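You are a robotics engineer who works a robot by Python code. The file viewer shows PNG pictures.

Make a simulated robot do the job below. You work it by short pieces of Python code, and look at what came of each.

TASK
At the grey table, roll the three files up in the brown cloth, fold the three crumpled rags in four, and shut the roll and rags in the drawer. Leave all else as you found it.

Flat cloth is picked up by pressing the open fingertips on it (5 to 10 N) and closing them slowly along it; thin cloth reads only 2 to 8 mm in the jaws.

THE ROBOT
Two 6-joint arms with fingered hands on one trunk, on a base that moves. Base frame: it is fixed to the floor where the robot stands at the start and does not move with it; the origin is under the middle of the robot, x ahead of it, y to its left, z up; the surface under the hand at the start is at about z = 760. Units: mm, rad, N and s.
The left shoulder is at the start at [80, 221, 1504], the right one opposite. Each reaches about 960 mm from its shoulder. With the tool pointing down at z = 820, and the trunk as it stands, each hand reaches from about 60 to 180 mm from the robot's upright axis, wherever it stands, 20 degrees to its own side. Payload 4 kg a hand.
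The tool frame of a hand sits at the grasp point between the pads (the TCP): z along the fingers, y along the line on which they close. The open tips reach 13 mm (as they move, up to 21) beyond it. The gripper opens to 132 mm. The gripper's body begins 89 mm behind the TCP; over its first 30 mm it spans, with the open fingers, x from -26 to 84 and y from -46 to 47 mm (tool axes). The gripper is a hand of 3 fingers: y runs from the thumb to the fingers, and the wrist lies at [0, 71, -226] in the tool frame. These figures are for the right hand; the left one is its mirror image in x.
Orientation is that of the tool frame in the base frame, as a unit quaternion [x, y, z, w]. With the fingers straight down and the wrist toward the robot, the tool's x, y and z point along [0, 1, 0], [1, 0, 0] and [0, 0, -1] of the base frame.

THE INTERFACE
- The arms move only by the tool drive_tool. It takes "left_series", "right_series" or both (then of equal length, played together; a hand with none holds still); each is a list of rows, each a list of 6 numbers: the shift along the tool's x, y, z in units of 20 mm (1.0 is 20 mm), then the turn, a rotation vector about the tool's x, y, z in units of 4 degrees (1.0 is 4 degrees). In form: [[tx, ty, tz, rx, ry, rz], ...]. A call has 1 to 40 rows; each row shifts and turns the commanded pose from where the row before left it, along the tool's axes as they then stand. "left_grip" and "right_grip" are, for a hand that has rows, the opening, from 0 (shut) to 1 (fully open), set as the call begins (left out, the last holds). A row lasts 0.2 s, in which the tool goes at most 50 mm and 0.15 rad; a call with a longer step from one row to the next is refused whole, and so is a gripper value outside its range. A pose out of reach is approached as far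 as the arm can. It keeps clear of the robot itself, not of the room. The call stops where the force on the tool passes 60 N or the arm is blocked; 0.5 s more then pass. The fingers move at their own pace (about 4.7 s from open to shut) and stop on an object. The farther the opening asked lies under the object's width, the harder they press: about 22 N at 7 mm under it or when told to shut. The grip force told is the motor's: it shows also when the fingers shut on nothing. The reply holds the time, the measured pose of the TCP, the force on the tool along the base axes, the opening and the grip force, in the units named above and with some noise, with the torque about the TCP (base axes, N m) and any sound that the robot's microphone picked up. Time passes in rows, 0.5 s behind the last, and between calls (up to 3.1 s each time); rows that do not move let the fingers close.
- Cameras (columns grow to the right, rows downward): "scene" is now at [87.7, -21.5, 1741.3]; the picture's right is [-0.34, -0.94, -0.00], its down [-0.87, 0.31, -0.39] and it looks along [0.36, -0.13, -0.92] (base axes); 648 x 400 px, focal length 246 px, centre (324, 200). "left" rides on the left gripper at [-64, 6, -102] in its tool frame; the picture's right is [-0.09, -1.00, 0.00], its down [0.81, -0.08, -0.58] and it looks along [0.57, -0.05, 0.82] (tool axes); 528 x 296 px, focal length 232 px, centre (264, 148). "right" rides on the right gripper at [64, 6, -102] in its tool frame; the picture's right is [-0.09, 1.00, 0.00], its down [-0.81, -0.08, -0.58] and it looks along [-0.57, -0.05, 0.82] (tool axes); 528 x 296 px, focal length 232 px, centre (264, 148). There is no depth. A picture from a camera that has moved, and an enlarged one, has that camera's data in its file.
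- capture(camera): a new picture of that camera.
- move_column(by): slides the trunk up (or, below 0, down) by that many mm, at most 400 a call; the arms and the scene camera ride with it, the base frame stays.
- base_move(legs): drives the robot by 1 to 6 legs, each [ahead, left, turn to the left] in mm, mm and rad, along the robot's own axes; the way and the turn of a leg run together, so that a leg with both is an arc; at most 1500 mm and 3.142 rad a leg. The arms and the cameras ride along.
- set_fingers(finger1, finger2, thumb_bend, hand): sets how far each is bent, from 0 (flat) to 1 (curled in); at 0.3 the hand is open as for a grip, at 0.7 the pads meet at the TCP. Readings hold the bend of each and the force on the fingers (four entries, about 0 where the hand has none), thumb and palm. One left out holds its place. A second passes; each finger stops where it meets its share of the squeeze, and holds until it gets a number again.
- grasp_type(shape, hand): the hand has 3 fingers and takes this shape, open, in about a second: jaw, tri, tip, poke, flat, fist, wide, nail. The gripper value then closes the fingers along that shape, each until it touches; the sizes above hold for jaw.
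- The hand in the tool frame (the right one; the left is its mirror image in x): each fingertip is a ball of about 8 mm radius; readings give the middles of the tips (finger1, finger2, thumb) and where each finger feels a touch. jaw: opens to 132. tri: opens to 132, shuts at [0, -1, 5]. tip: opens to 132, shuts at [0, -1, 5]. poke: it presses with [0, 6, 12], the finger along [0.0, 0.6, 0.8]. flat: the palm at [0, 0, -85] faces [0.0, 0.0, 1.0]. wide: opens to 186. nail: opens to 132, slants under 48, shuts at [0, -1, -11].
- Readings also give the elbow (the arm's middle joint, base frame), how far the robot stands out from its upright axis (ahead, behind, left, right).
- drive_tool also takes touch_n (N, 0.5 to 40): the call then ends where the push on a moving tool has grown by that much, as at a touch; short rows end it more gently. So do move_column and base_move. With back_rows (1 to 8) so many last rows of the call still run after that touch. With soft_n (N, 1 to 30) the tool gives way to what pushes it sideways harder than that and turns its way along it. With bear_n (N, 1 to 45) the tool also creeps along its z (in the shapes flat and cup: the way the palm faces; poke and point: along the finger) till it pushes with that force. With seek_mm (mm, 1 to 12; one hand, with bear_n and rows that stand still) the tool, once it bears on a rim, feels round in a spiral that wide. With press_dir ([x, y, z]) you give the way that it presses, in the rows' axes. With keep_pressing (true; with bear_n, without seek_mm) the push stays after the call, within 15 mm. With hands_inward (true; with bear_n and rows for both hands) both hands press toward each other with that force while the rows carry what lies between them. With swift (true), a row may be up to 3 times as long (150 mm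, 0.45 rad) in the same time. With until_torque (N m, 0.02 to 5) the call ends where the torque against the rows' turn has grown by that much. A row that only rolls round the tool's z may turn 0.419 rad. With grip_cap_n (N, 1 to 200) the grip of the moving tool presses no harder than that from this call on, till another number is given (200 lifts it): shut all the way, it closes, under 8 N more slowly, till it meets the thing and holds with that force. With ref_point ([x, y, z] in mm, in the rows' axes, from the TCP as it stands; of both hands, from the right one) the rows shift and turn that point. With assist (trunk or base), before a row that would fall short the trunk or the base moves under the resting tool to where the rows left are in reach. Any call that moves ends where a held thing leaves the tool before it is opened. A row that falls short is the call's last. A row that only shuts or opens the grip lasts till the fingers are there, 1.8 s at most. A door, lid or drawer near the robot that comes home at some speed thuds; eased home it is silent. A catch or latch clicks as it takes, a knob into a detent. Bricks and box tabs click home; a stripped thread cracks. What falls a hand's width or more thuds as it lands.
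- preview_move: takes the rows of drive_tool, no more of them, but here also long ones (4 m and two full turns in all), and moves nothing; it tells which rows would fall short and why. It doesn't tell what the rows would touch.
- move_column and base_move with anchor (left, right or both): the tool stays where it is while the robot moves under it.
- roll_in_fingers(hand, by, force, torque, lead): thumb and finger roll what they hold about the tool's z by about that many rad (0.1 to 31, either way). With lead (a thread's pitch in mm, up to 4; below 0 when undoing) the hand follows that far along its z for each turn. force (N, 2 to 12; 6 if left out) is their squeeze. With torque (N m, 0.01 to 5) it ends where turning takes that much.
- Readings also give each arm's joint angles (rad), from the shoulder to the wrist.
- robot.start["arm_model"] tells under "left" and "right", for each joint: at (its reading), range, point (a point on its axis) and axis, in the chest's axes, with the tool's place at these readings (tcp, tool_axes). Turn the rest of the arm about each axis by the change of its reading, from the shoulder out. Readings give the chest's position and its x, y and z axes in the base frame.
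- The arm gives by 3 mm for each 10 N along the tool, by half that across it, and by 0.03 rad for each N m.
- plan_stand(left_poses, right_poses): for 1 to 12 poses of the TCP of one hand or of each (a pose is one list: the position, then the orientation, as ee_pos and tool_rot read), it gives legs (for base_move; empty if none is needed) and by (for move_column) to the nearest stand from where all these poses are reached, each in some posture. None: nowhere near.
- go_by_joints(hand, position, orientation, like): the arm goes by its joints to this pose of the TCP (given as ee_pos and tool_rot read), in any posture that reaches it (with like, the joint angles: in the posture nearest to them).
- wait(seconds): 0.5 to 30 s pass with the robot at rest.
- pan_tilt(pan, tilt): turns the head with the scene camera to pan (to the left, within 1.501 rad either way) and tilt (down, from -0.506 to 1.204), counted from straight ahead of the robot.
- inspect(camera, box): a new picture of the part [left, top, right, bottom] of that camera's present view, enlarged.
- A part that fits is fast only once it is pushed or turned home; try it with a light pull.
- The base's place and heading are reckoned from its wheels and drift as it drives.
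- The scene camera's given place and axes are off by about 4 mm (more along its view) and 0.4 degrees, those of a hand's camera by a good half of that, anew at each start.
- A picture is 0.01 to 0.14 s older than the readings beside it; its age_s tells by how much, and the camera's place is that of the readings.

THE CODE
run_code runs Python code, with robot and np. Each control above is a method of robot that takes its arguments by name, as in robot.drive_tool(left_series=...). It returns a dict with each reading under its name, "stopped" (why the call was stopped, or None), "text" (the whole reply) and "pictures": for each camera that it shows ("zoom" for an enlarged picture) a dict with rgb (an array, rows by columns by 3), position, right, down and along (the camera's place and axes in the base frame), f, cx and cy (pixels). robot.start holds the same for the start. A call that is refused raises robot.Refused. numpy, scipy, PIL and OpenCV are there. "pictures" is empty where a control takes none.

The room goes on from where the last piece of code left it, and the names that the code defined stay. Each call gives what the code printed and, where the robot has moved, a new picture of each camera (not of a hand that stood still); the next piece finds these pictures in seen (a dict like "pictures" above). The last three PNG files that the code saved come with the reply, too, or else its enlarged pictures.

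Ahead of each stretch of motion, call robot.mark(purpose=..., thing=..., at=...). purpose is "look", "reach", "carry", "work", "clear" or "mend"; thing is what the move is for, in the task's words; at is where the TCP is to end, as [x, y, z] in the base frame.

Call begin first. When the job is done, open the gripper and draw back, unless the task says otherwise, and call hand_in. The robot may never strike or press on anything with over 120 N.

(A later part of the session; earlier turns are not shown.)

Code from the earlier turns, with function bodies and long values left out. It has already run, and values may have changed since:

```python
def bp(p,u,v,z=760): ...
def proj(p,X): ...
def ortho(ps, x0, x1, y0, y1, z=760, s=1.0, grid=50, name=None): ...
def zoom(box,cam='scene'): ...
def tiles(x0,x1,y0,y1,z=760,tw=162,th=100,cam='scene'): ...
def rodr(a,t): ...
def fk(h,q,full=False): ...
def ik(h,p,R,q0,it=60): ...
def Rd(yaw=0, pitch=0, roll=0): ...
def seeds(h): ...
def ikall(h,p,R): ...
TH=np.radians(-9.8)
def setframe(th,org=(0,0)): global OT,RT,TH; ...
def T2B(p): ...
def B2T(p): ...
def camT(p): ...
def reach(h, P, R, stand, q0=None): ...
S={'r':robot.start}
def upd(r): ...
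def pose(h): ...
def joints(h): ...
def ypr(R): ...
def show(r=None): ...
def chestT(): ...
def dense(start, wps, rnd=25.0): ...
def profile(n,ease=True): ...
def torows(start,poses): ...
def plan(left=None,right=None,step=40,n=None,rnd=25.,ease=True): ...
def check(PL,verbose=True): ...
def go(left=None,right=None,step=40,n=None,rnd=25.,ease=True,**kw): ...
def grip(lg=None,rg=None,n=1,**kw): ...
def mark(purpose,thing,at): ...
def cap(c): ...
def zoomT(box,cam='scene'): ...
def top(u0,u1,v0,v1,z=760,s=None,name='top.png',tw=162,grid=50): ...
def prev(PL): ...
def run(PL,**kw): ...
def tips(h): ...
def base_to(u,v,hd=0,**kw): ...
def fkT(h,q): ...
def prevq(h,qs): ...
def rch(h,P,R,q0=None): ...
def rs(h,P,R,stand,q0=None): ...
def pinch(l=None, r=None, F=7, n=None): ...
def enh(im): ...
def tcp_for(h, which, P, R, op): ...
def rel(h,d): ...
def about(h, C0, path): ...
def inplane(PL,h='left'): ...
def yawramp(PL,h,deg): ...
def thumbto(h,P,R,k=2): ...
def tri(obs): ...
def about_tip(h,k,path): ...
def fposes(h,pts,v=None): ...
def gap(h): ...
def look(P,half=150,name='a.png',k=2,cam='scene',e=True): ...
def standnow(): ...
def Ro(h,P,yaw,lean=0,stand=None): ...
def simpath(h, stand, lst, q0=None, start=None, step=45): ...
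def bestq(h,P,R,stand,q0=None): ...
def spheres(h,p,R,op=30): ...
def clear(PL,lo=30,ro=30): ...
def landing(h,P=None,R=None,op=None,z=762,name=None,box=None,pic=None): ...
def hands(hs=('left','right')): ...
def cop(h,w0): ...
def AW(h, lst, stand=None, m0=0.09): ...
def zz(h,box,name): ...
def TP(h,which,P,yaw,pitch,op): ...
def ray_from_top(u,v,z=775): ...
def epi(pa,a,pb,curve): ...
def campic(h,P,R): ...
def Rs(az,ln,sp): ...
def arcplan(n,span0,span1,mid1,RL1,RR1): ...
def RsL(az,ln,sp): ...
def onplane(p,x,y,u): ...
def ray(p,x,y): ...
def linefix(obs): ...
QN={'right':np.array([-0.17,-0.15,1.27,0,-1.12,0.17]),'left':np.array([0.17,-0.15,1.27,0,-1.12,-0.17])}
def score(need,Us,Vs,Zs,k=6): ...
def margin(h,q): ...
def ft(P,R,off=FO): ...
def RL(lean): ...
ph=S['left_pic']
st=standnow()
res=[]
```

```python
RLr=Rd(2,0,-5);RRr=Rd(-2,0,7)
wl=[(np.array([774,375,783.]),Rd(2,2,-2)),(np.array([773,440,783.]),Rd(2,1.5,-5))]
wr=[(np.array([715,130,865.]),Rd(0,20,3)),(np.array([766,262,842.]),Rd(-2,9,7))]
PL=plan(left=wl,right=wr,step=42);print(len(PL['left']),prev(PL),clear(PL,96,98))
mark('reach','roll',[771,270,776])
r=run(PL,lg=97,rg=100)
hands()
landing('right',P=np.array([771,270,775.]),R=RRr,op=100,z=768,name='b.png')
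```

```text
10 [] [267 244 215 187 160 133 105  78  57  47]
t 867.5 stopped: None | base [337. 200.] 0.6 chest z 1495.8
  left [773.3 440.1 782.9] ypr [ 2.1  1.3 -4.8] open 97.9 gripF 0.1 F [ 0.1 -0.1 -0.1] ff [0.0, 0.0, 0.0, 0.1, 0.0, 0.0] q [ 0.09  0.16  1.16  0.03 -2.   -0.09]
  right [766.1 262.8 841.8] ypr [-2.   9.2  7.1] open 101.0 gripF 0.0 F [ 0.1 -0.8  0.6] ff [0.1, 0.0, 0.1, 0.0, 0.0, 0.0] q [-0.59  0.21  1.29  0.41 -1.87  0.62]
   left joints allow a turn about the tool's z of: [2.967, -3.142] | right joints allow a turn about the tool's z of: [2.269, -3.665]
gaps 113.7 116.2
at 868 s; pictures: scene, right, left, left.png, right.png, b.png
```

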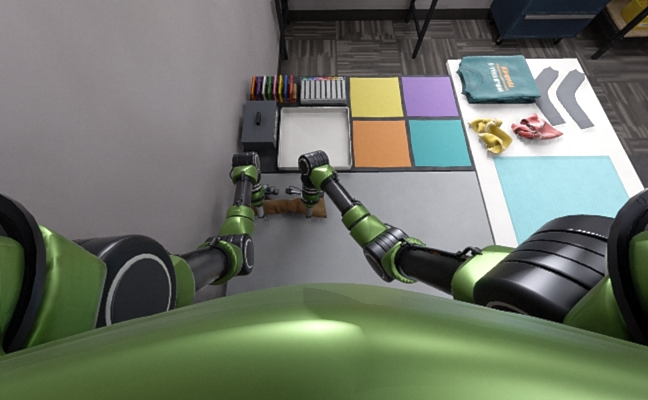

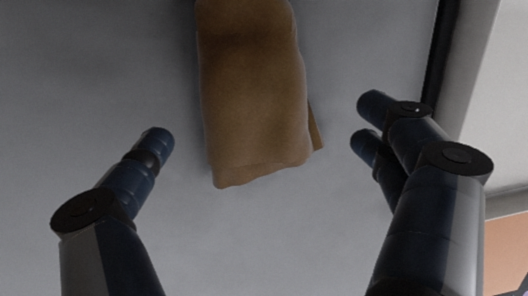

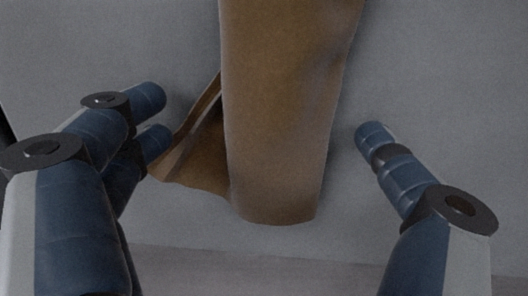

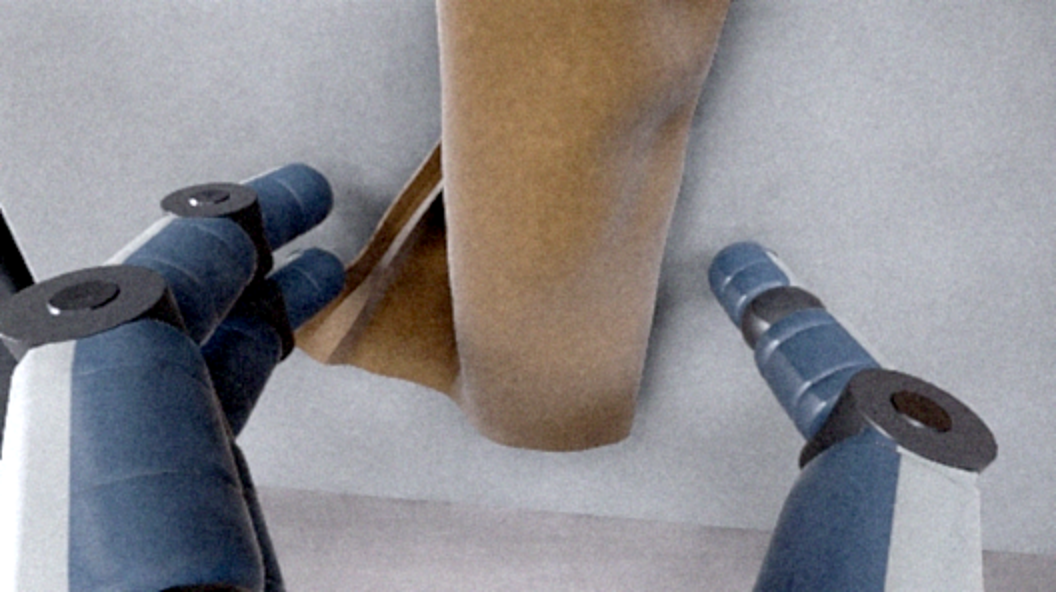

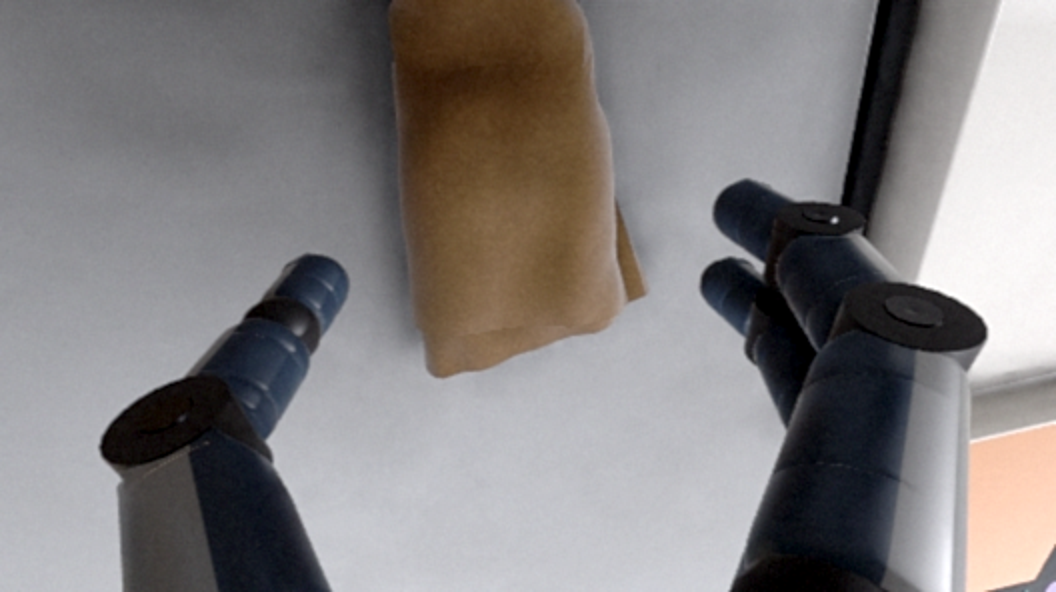

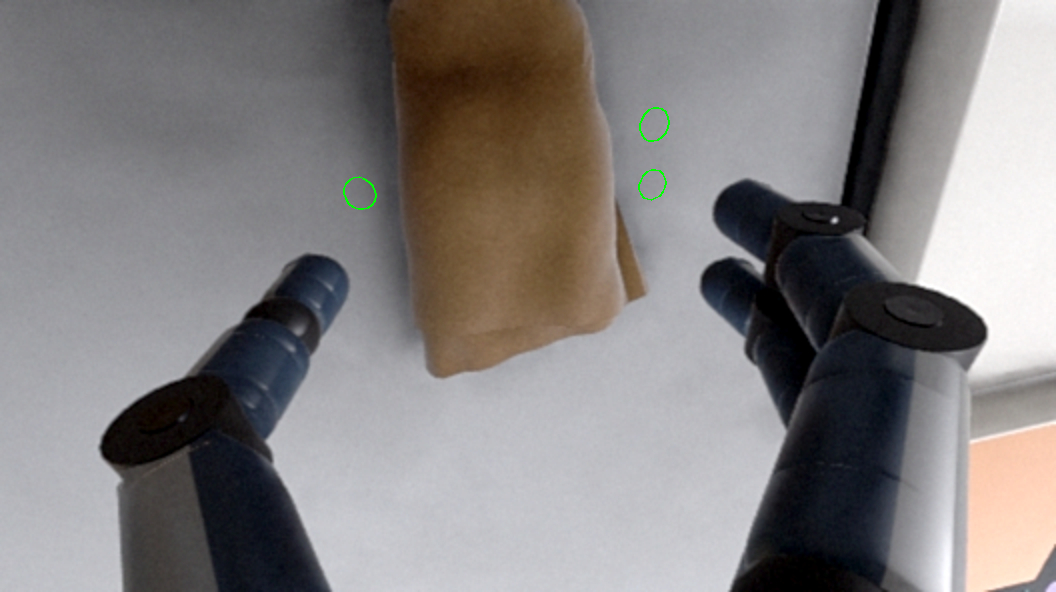

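```python
RLr=Rd(2,0.5,-5);RRr=Rd(-2,0.3,7)
wl=[(np.array([776,440,779.]),RLr)]
wr=[(np.array([769,267,812.]),Rd(-2,4,7)),(np.array([771,270,779.5]),RRr)]
PL=plan(left=wl,right=wr,step=22);print(len(PL['left']),prev(PL),clear(PL,97,100))
r=run(PL)
r=go(left=[(np.array([776,440,771.]),RLr)],right=[(np.array([771,270,771.5]),RRr)],step=2,ease=False,touch_n=3)
print(tips('left').round(1),tips('right').round(1))
r=grip(lg=0,rg=0,n=20,grip_cap_n=12,bear_n=2)
print(tips('left').round(1),tips('right').round(1))
hands()
z=look([775,345,785],200,'a.png')
```

```text
3 [] [31 20 13]
t 868.8 stopped: None | base [337. 200.] 0.6 chest z 1495.9
  left [775.6 439.5 779.7] ypr [ 2.1  0.8 -4.8] open 97.9 gripF 0.1 F [ 0.1  0.3 -0.4] ff [0.1, 0.1, 0.0, 0.0, 0.1, 0.0] q [ 0.09  0.18  1.12  0.03 -1.99 -0.09]
  right [770.9 270.  779.7] ypr [-2.   0.1  6.9] open 101.0 gripF 0.0 F [-0.9 -1.1 -0.2] ff [0.0, 0.1, 0.0, 0.1, 0.0, 0.0] q [-0.55  0.43  0.74  0.46 -1.72  0.49]
   left joints allow a turn about the tool's z of: [2.967, -3.142] | right joints allow a turn about the tool's z of: [2.269, -3.665]
t 870.3 stopped: stopped in row 5 (right hand): the force on the tool changed by as much as was asked; the commanded pose now lies on the row's line, as far along as the tool got | base [337. 200.] 0.6 chest z 1495.8
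  left [776.6 439.3 774.7] ypr [ 2.1  0.7 -5.3] open 97.9 gripF 0.0 F [ 0.5 -0.   0.9] ff [0.0, 0.0, 0.0, 0.1, 0.0, 0.0] q [ 0.09  0.19  1.09  0.03 -1.97 -0.09]
  right [771.3 270.  775.5] ypr [-2.   0.1  6.9] open 101.0 gripF 0.1 F [0.  0.  0.2] ff [0.0, 0.4, 0.0, 0.0, 0.1, 0.1] q [-0.55  0.44  0.72  0.45 -1.7   0.48]
   left joints allow a turn about the tool's z of: [2.967, -3.142] | right joints allow a turn about the tool's z of: [2.269, -3.665] | stopped in row 5 (right hand): the force on the tool changed by as much as was asked; the commanded pose now lies on the row's line, as far along as the tool got
[[833.1 428.5 771.9]
 [832.3 452.9 769.5]
 [719.1 437.1 769.7]] [[829.3 281.  771.6]
 [828.7 256.5 769.2]
 [712.4 272.6 771.4]]
t 876.6 stopped: None | base [337. 200.] 0.6 chest z 1495.9
  left [776.2 439.8 775.7] ypr [ 2.   0.4 -5.3] open 14.5 gripF 11.9 F [ 0.1 -1.2  0.4] ff [0.0, 0.0, 0.0, 0.0, 0.0, 0.1] q [ 0.09  0.19  1.09  0.03 -1.98 -0.1 ]
  right [770.8 270.2 774.2] ypr [-2.   0.   6.8] open 22.3 gripF 12.3 F [0.6 0.9 2. ] ff [0.1, 0.5, 0.1, 0.1, 0.0, 0.0] q [-0.55  0.45  0.7   0.45 -1.7   0.48]
   left joints allow a turn about the tool's z of: [2.967, -3.142] | right joints allow a turn about the tool's z of: [2.269, -3.665]
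[[785.8 427.9 774.2]
 [779.7 451.6 771.6]
 [761.3 438.4 773.8]] [[790.2 281.7 770.7]
 [792.5 257.  769.6]
 [757.5 270.6 772.7]]
gaps 21.4 33.9
at 877 s; pictures: scene, right, left, left.png, right.png, a.png
```

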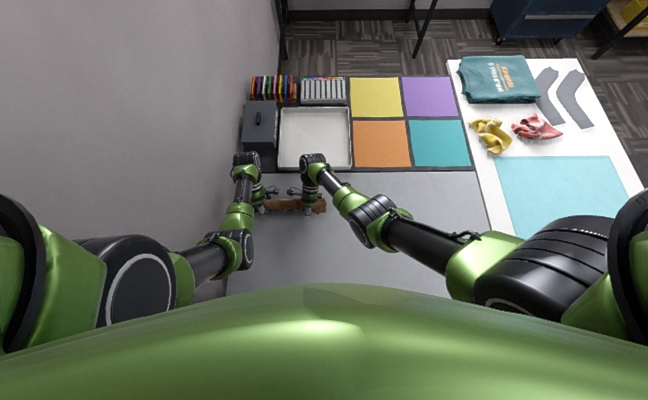

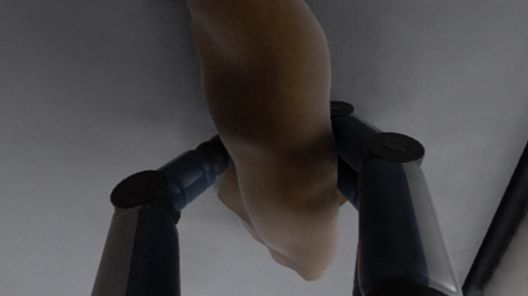

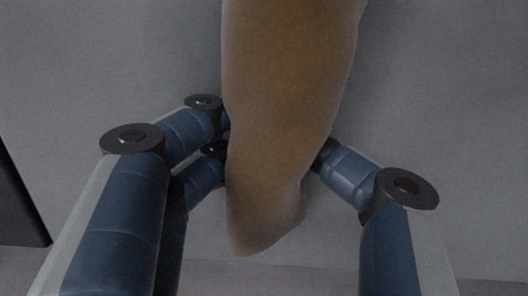

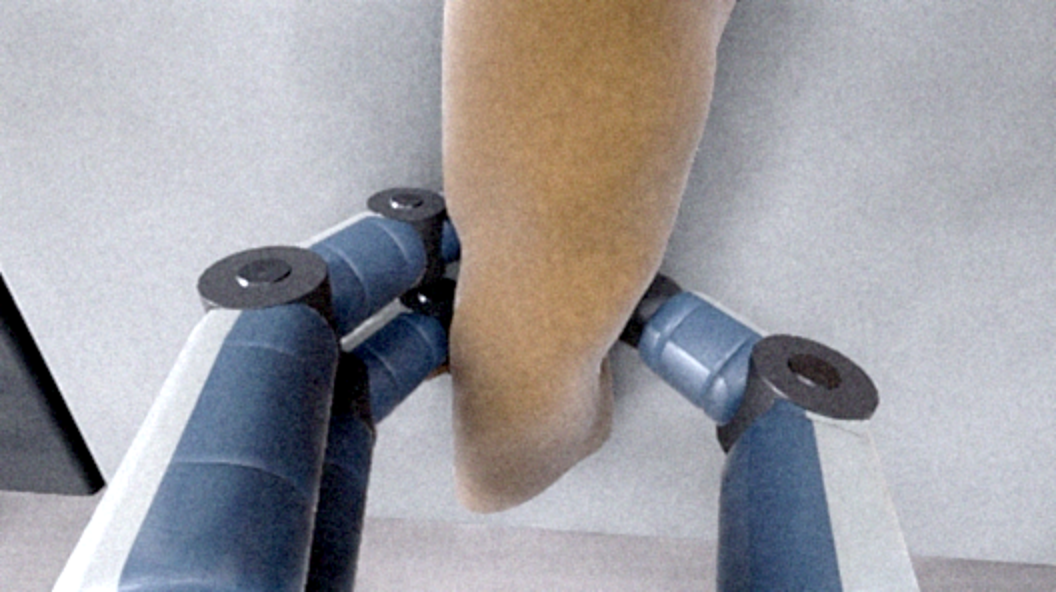

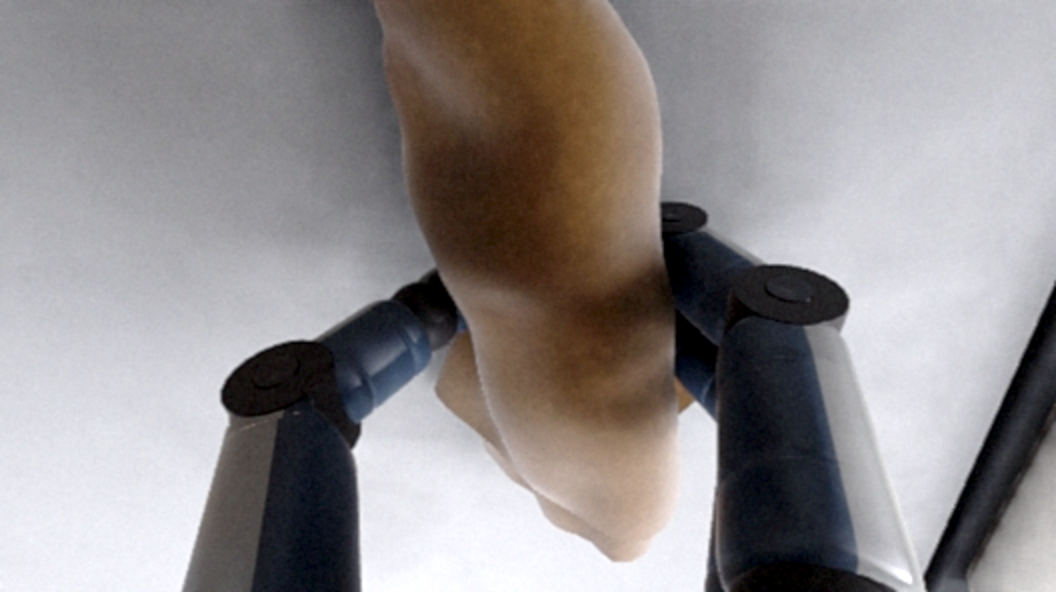

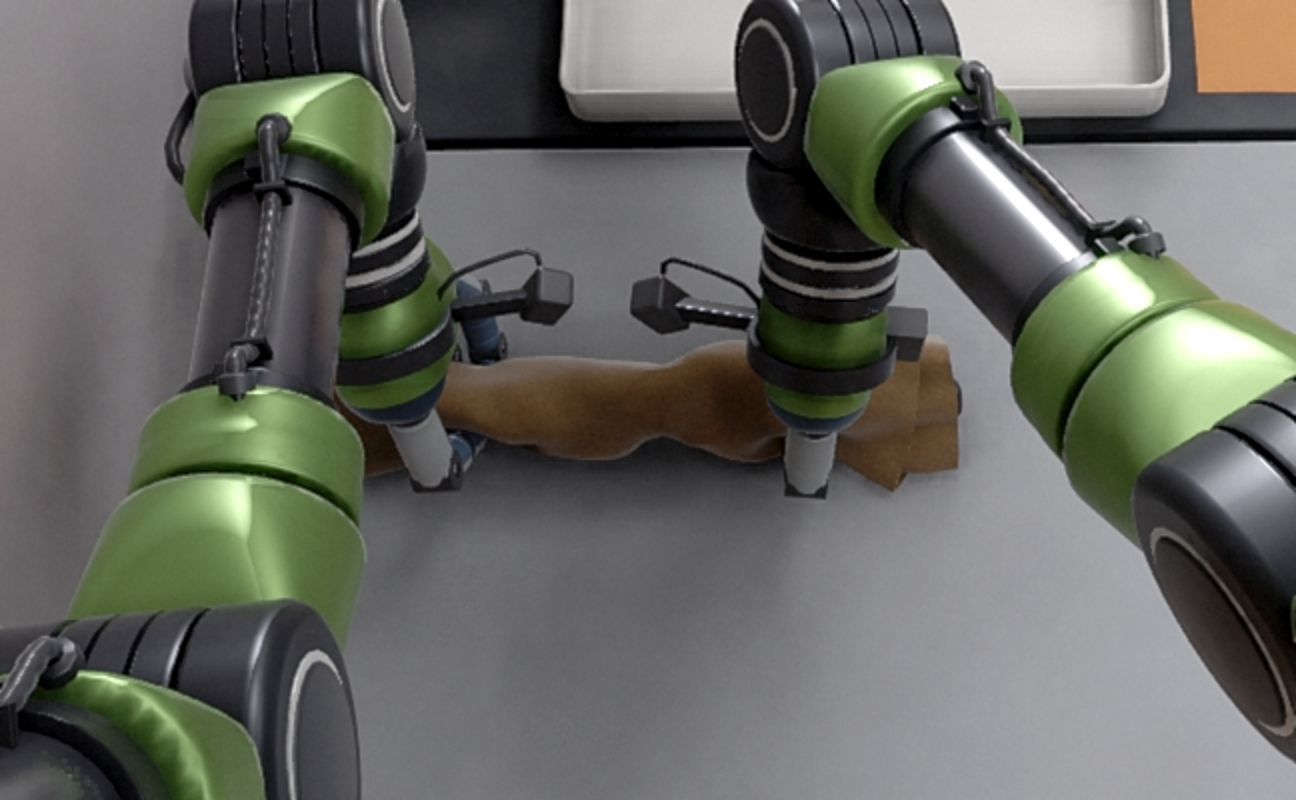

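```python
z=look([775,205,790],50,'a.png')
zz('right',[200,170,380,290],'b.png')
```

```text
at 877 s; pictures: a.png, b.png
```

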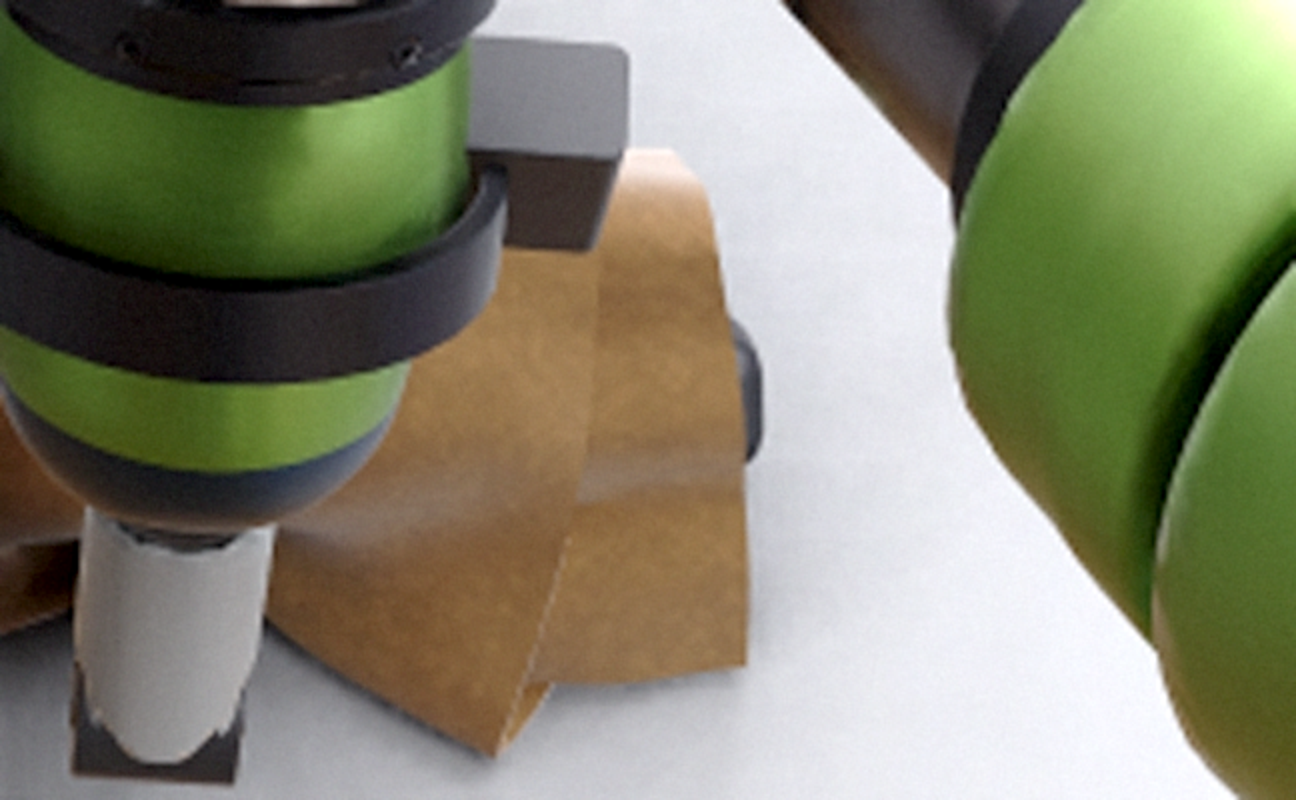

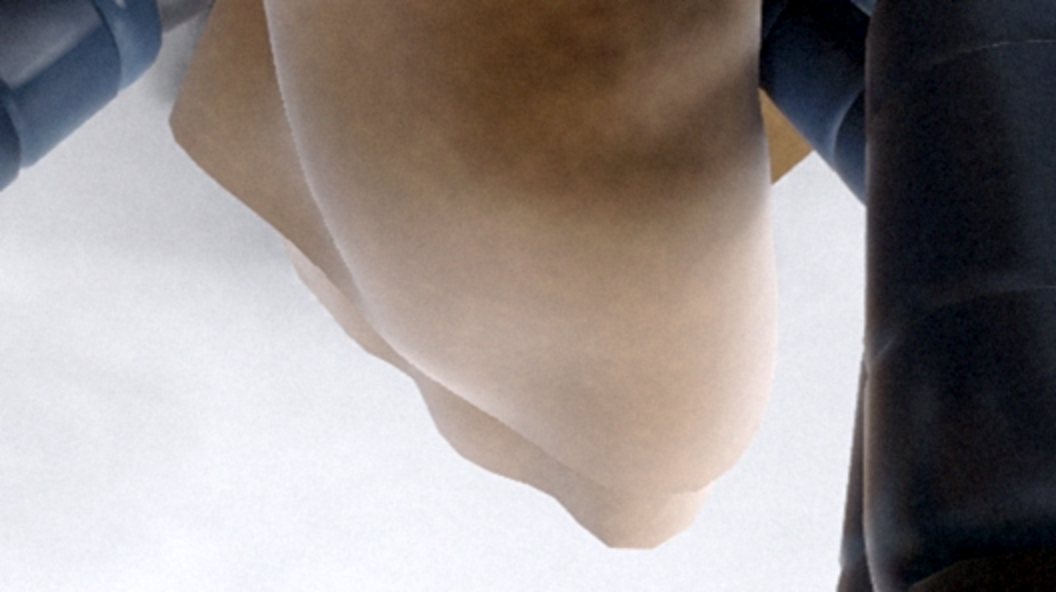

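```python
def both(u,v,z,p,ro=1.):
    return (np.array([u+2.5,v+85,z+0.7]),Rd(2,p,-5*ro)),(np.array([u-2.5,v-85,z-0.7]),Rd(-2,p,7*ro))
def sc(poses,stand):
    o=[]
    for w in poses:
        L_,R_=both(*w);m=[]
        for h,(P,R) in (('left',L_),('right',R_)):
            q,ok=reach(h,P,R,stand,np.array([-0.5,0.,1.2,0.2,-1.5,0.5]));m.append(margin(h,q) if ok else -1)
        o.append(round(float(min(m)),2))
    return o
print(sc([(773,355,800,6),(760,330,835,14),(690,240,845,16),(640,200,840,14)],standnow()))
for U in (-170,-150,-130,-110,-90,-70):
    print(U,sc([(U+300,-150,840,12),(135,-150,770,6),(135,-150,700,0),(148,-150,642,0),(148,-150,642,-6)],(U,-150,1496)))
```

```text
[0.01, 0.01, 0.07, 0.11]
-170 [0.07, 0.16, 0.3, 0.27, -1.0]
-150 [0.07, 0.18, 0.3, 0.39, 0.06]
-130 [0.07, 0.19, 0.31, 0.48, 0.26]
-110 [0.07, 0.22, 0.32, 0.53, 0.38]
-90 [0.07, 0.24, 0.34, 0.53, 0.46]
-70 [0.07, 0.27, 0.36, 0.54, 0.47]
at 877 s; pictures: none, as the robot has not moved
```

```python
def go2(ws,step=20,**kw):
    L_=[both(*w)[0] for w in ws];R_=[both(*w)[1] for w in ws]
    PL=plan(left=L_,right=R_,step=step,rnd=kw.pop('rnd',20.))
    d=[np.linalg.norm(a[0]-b[0]) for a,b in zip(PL['left'],PL['right'])]
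    print(len(PL['left']),'clear',clear(PL,20,20).min(),'dist',round(min(d)),round(max(d)))
    return run(PL,**kw)
mark('carry','roll',[770,440,815])
r=go2([(772,354,795,6),(767,347,815,11)],step=9)
print(r['left_fingertips'],r['right_fingertips'])
hands()
z=look([770,345,820],200,'a.png')
```

```text
9 clear 12 dist 170 170
t 879.0 stopped: None | base [337. 200.] 0.6 chest z 1495.8
  left [769.5 431.5 815.8] ypr [ 1.9 11.  -4.9] open 12.2 gripF 12.2 F [ 0.2 -0.5 -0.6] ff [0.1, 0.1, 0.0, 0.0, 0.0, 0.1] q [ 0.08  0.    1.47  0.04 -1.98 -0.08]
  right [764.4 261.5 814.2] ypr [-2.3 11.   7.2] open 18.5 gripF 11.7 F [ 1.1  0.1 -2.3] ff [0.1, 0.0, 0.0, 0.1, 0.0, 0.0] q [-0.6   0.2   1.22  0.38 -1.77  0.6 ]
   left joints allow a turn about the tool's z of: [2.793, -2.967] | right joints allow a turn about the tool's z of: [2.269, -3.84]
[[-12.7, 8.1, 3.3], [12.7, 3.7, 3.8], [0.0, -15.7, 2.8]] [[12.3, 17.4, 5.7], [-11.7, 21.5, 3.3], [0.9, -12.9, 3.2]]
gaps 21.6 32.4
at 879 s; pictures: scene, right, left, left.png, right.png, a.png
```

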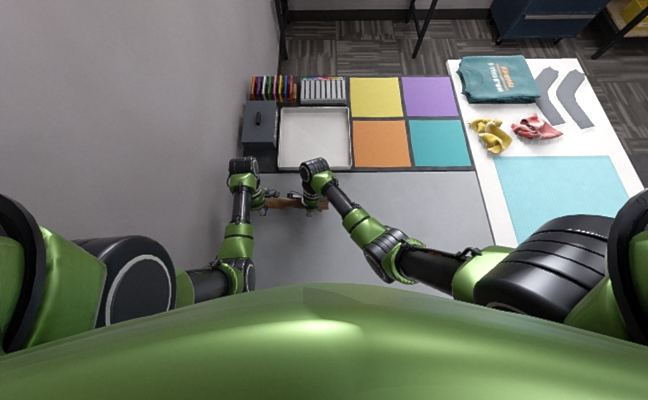

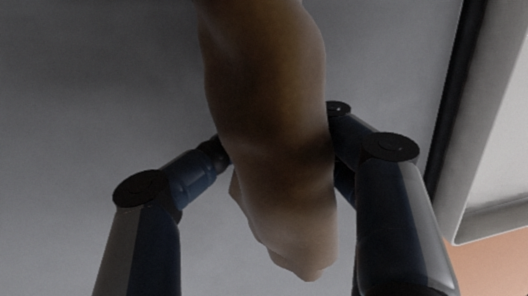

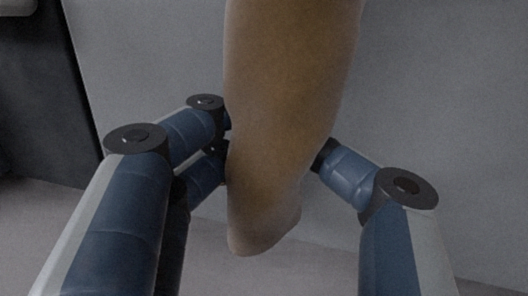

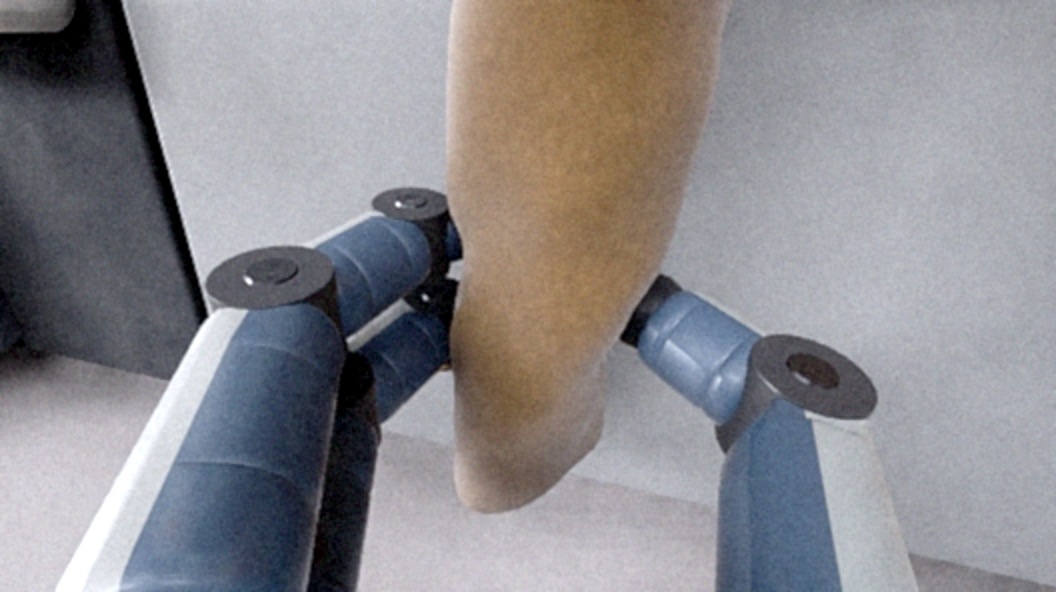

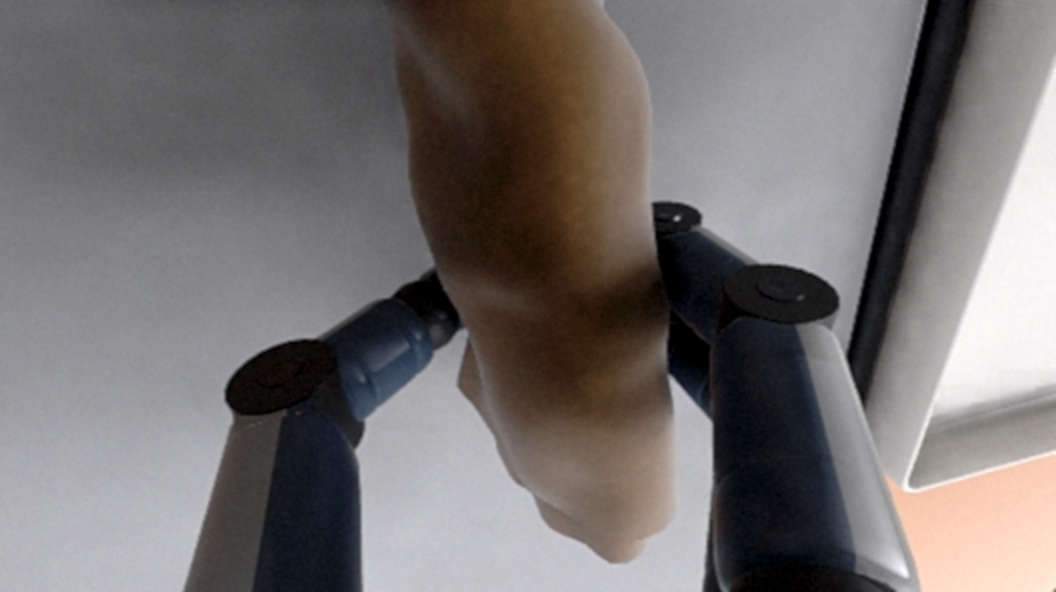

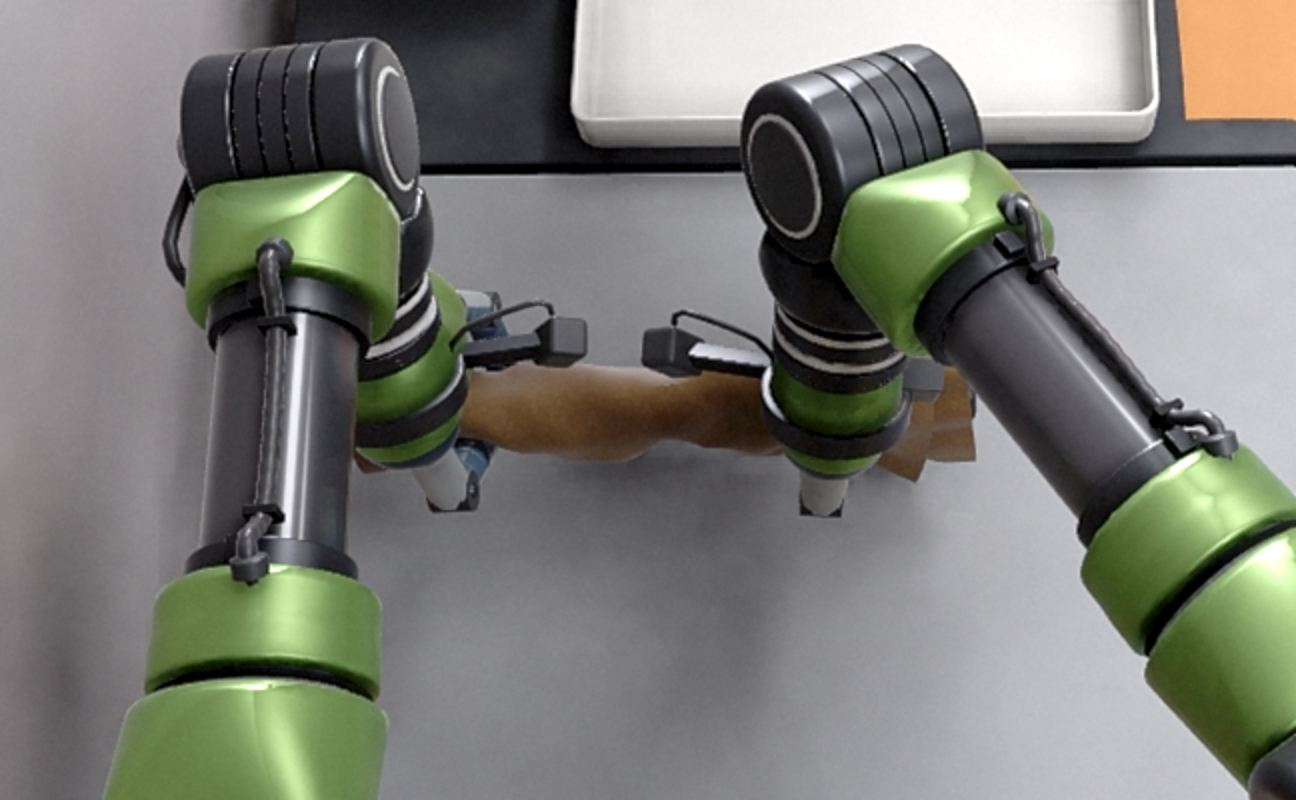

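```python
mark('carry','roll',[162,-65,840])
r=go2([(750,320,836,16),(690,240,843,17),(640,200,840,15)],step=28)
st=standnow();print(st,gap('left'),gap('right'))
hd=np.arctan2(S['r']['chest axes'][0][1],S['r']['chest axes'][0][0])-TH;print(np.degrees(hd))
def leg(du,dv): return [float(du*np.cos(hd)+dv*np.sin(hd)),float(-du*np.sin(hd)+dv*np.cos(hd)),0.]
if gap('right')>12 and gap('left')>10:
    r=upd(robot.base_move(legs=[leg(90-st[0],0),leg(-230,-150-st[1])]));show()
    print(standnow())
    hands()
    z=look([180,-170,700],300,'a.png')
```

```text
9 clear 11 dist 170 170
t 882.0 stopped: None | base [337. 200.] 0.6 chest z 1495.8
  left [642.1 285.2 840.3] ypr [ 2.2 15.  -5.2] open 12.2 gripF 12.3 F [ 0.8 -2.2 -0.8] ff [0.1, 0.1, 0.0, 0.0, 0.1, 0.1] q [-0.46 -0.32  1.85  0.28 -1.88  0.49]
  right [637.7 114.5 838.7] ypr [-1.8 15.1  6.7] open 18.3 gripF 12.0 F [ 1.   1.9 -1.5] ff [0.0, 0.0, 0.1, 0.1, 0.1, 0.0] q [-0.44 -0.34  1.86  0.29 -1.86  0.46]
   left joints allow a turn about the tool's z of: [3.491, -2.269] | right joints allow a turn about the tool's z of: [2.269, -3.491]
(np.float64(338.4732888747902), np.float64(198.5490356631924), np.float64(1495.7999999999997)) 20.9 32.4
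0.4422320180978831
t 906.0 stopped: None | base [-153. -159.] -0.2 chest z 1495.8
  left [147.9 -75.1 840.5] ypr [ 1.5 15.  -5.1] open 12.2 gripF 12.1 F [ 0.5 -1.3 -0.9] ff [0.0, 0.0, 0.1, 0.1, 0.1, 0.0] q [-0.46 -0.32  1.85  0.28 -1.88  0.49]
  right [ 141.5 -245.8  838.7] ypr [-2.5 15.1  6.9] open 18.1 gripF 12.0 F [ 0.3  0.9 -2.5] ff [0.0, 0.0, 0.0, 0.1, 0.0, 0.0] q [-0.44 -0.34  1.86  0.29 -1.86  0.46]
(np.float64(-157.0491052557473), np.float64(-158.70669475290637), np.float64(1495.7999999999997))
gaps 20.9 32.4
at 907 s; pictures: scene, right, left, left.png, right.png, a.png
```

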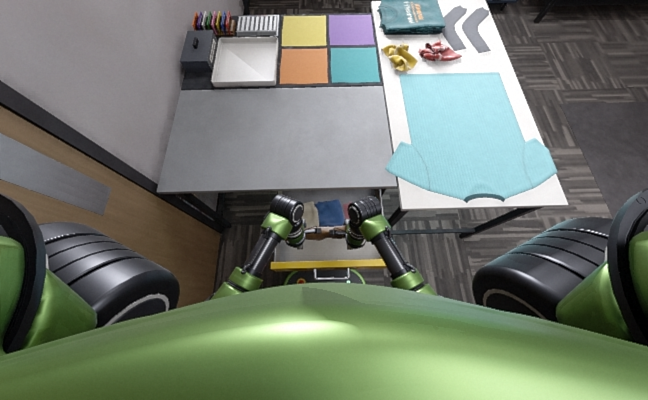

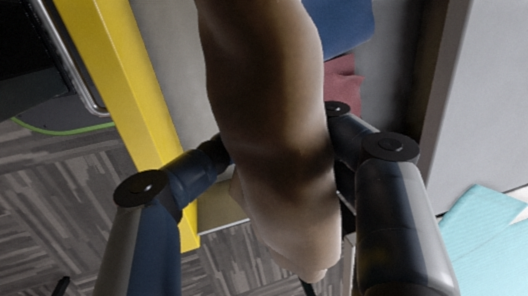

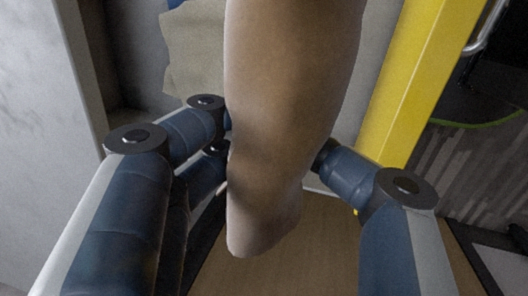

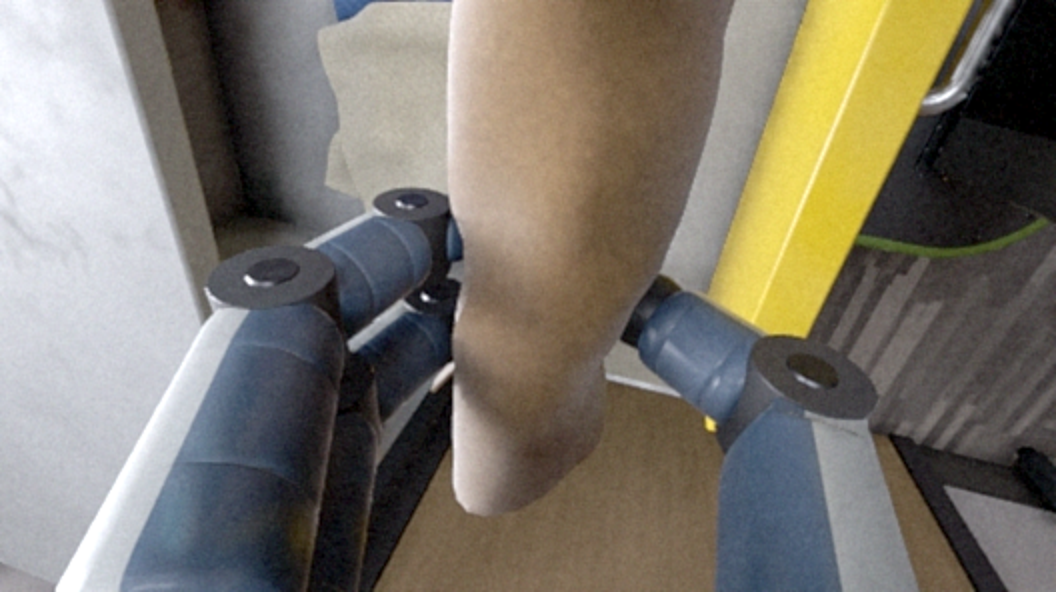

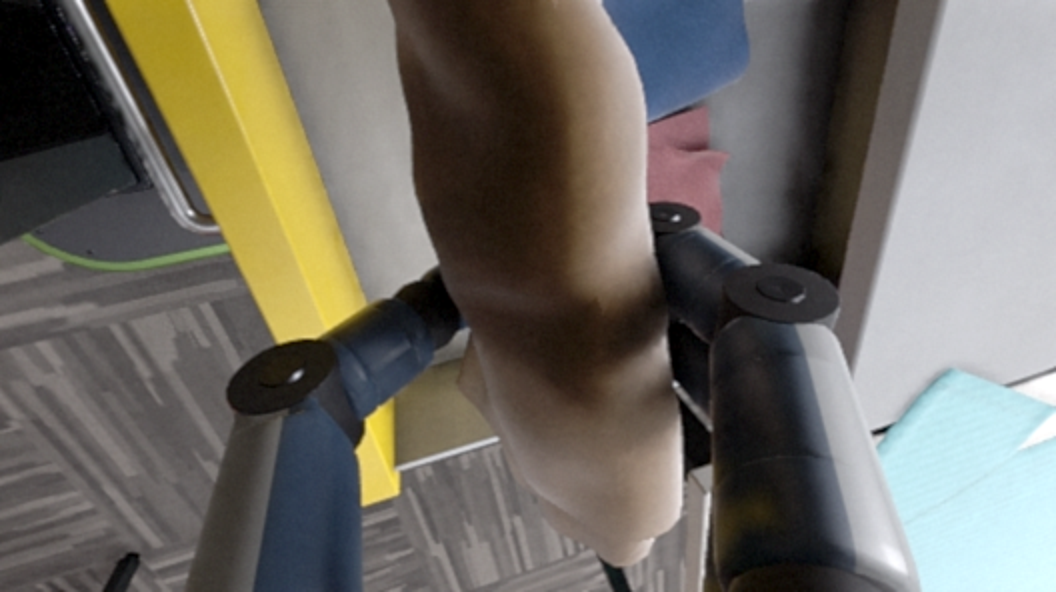

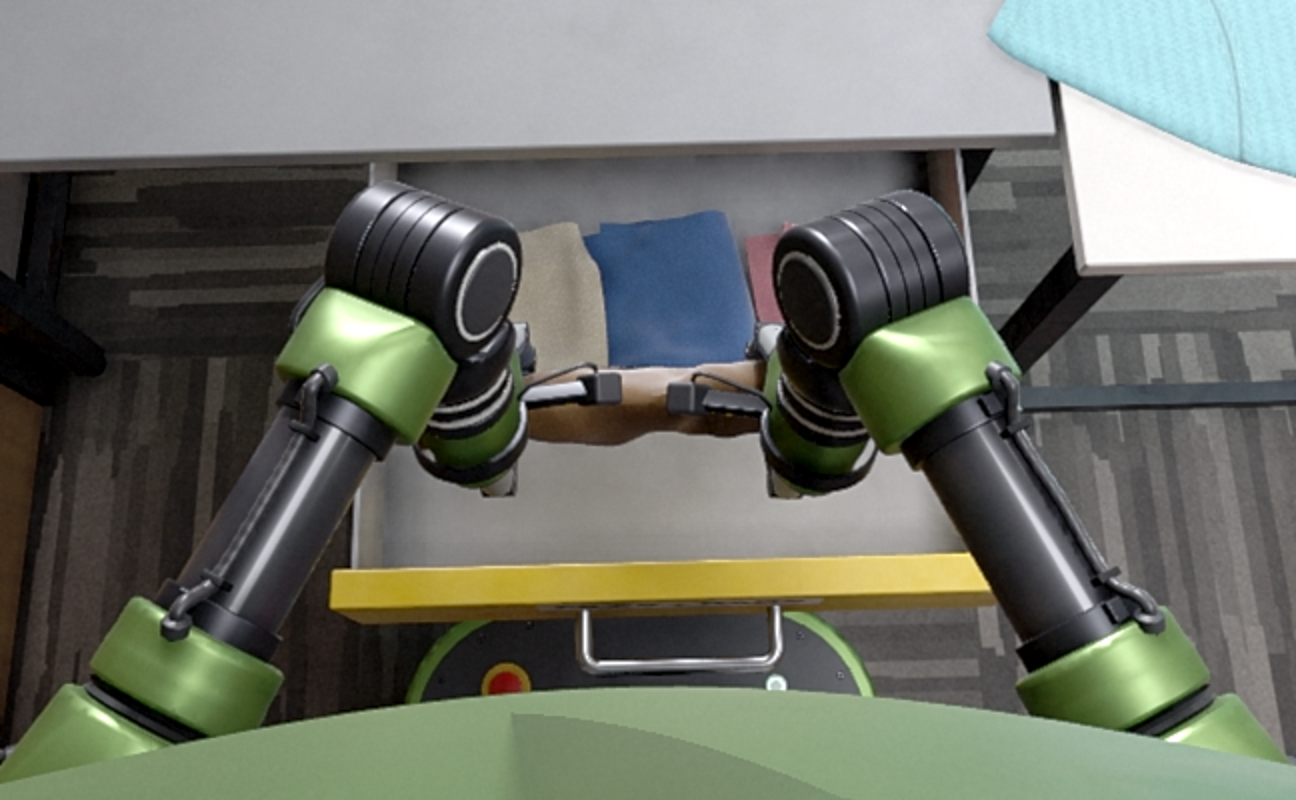

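```python
show();print(standnow(),gap('left'),gap('right'))
z=look([180,-170,700],300,'a.png')
hands()
print('front inner top',[bp(z,x/2,y/2,728).round(0) for x,y in((335,570),(650,562),(965,553))])
print('front outer top',[bp(z,x/2,y/2,728).round(0) for x,y in((332,608),(650,601),(985,591))])
print('table edge',[bp(z,x/2,y/2,761).round(0) for x,y in((20,158),(650,143),(1050,133))])
print('handle',[bp(z,x/2,y/2,668).round(0) for x,y in((590,667),(770,662))])
print('blue far',[bp(z,x/2,y/2,640).round(0) for x,y in((600,225),(722,211))])
pl,pr=S['left_pic'],S['right_pic']
print('L cam: inner top',[bp(pl,x/2,y/2,728).round(0) for x,y in((888,5),(755,315))],'floor',[bp(pl,x/2,y/2,625).round(0) for x,y in((806,5),(710,290))])
print('R cam: inner top',[bp(pr,x/2,y/2,728).round(0) for x,y in((190,5),(325,325))],'floor',[bp(pr,x/2,y/2,625).round(0) for x,y in((260,5),(362,295))])
```

```text
t 906.0 stopped: None | base [-153. -159.] -0.2 chest z 1495.8
  left [147.9 -75.1 840.5] ypr [ 1.5 15.  -5.1] open 12.2 gripF 12.1 F [ 0.5 -1.3 -0.9] ff [0.0, 0.0, 0.1, 0.1, 0.1, 0.0] q [-0.46 -0.32  1.85  0.28 -1.88  0.49]
  right [ 141.5 -245.8  838.7] ypr [-2.5 15.1  6.9] open 18.1 gripF 12.0 F [ 0.3  0.9 -2.5] ff [0.0, 0.0, 0.0, 0.1, 0.0, 0.0] q [-0.44 -0.34  1.86  0.29 -1.86  0.46]
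(np.float64(-157.0491052557473), np.float64(-158.70669475290637), np.float64(1495.7999999999997)) 20.9 32.4
gaps 20.9 32.4
front inner top [array([ 57.,  52., 728.]), array([  61., -167.,  728.]), array([  67., -388.,  728.])]
front outer top [array([ 32.,  52., 728.]), array([  35., -167.,  728.]), array([  41., -399.,  728.])]
table edge [array([357., 304., 761.]), array([ 367., -170.,  761.]), array([ 373., -472.,  761.])]
handle [array([  -5., -124.,  668.]), array([  -2., -254.,  668.])]
blue far [array([ 347., -129.,  640.]), array([ 359., -231.,  640.])]
L cam: inner top [array([  55., -150.,  728.]), array([ 54., -19., 728.])] floor [array([  59., -156.,  625.]), array([ 55.,  21., 625.])]
R cam: inner top [array([  56., -166.,  728.]), array([  58., -302.,  728.])] floor [array([  59., -157.,  625.]), array([  59., -337.,  625.])]
at 907 s; pictures: a.png, left.png, right.png
```

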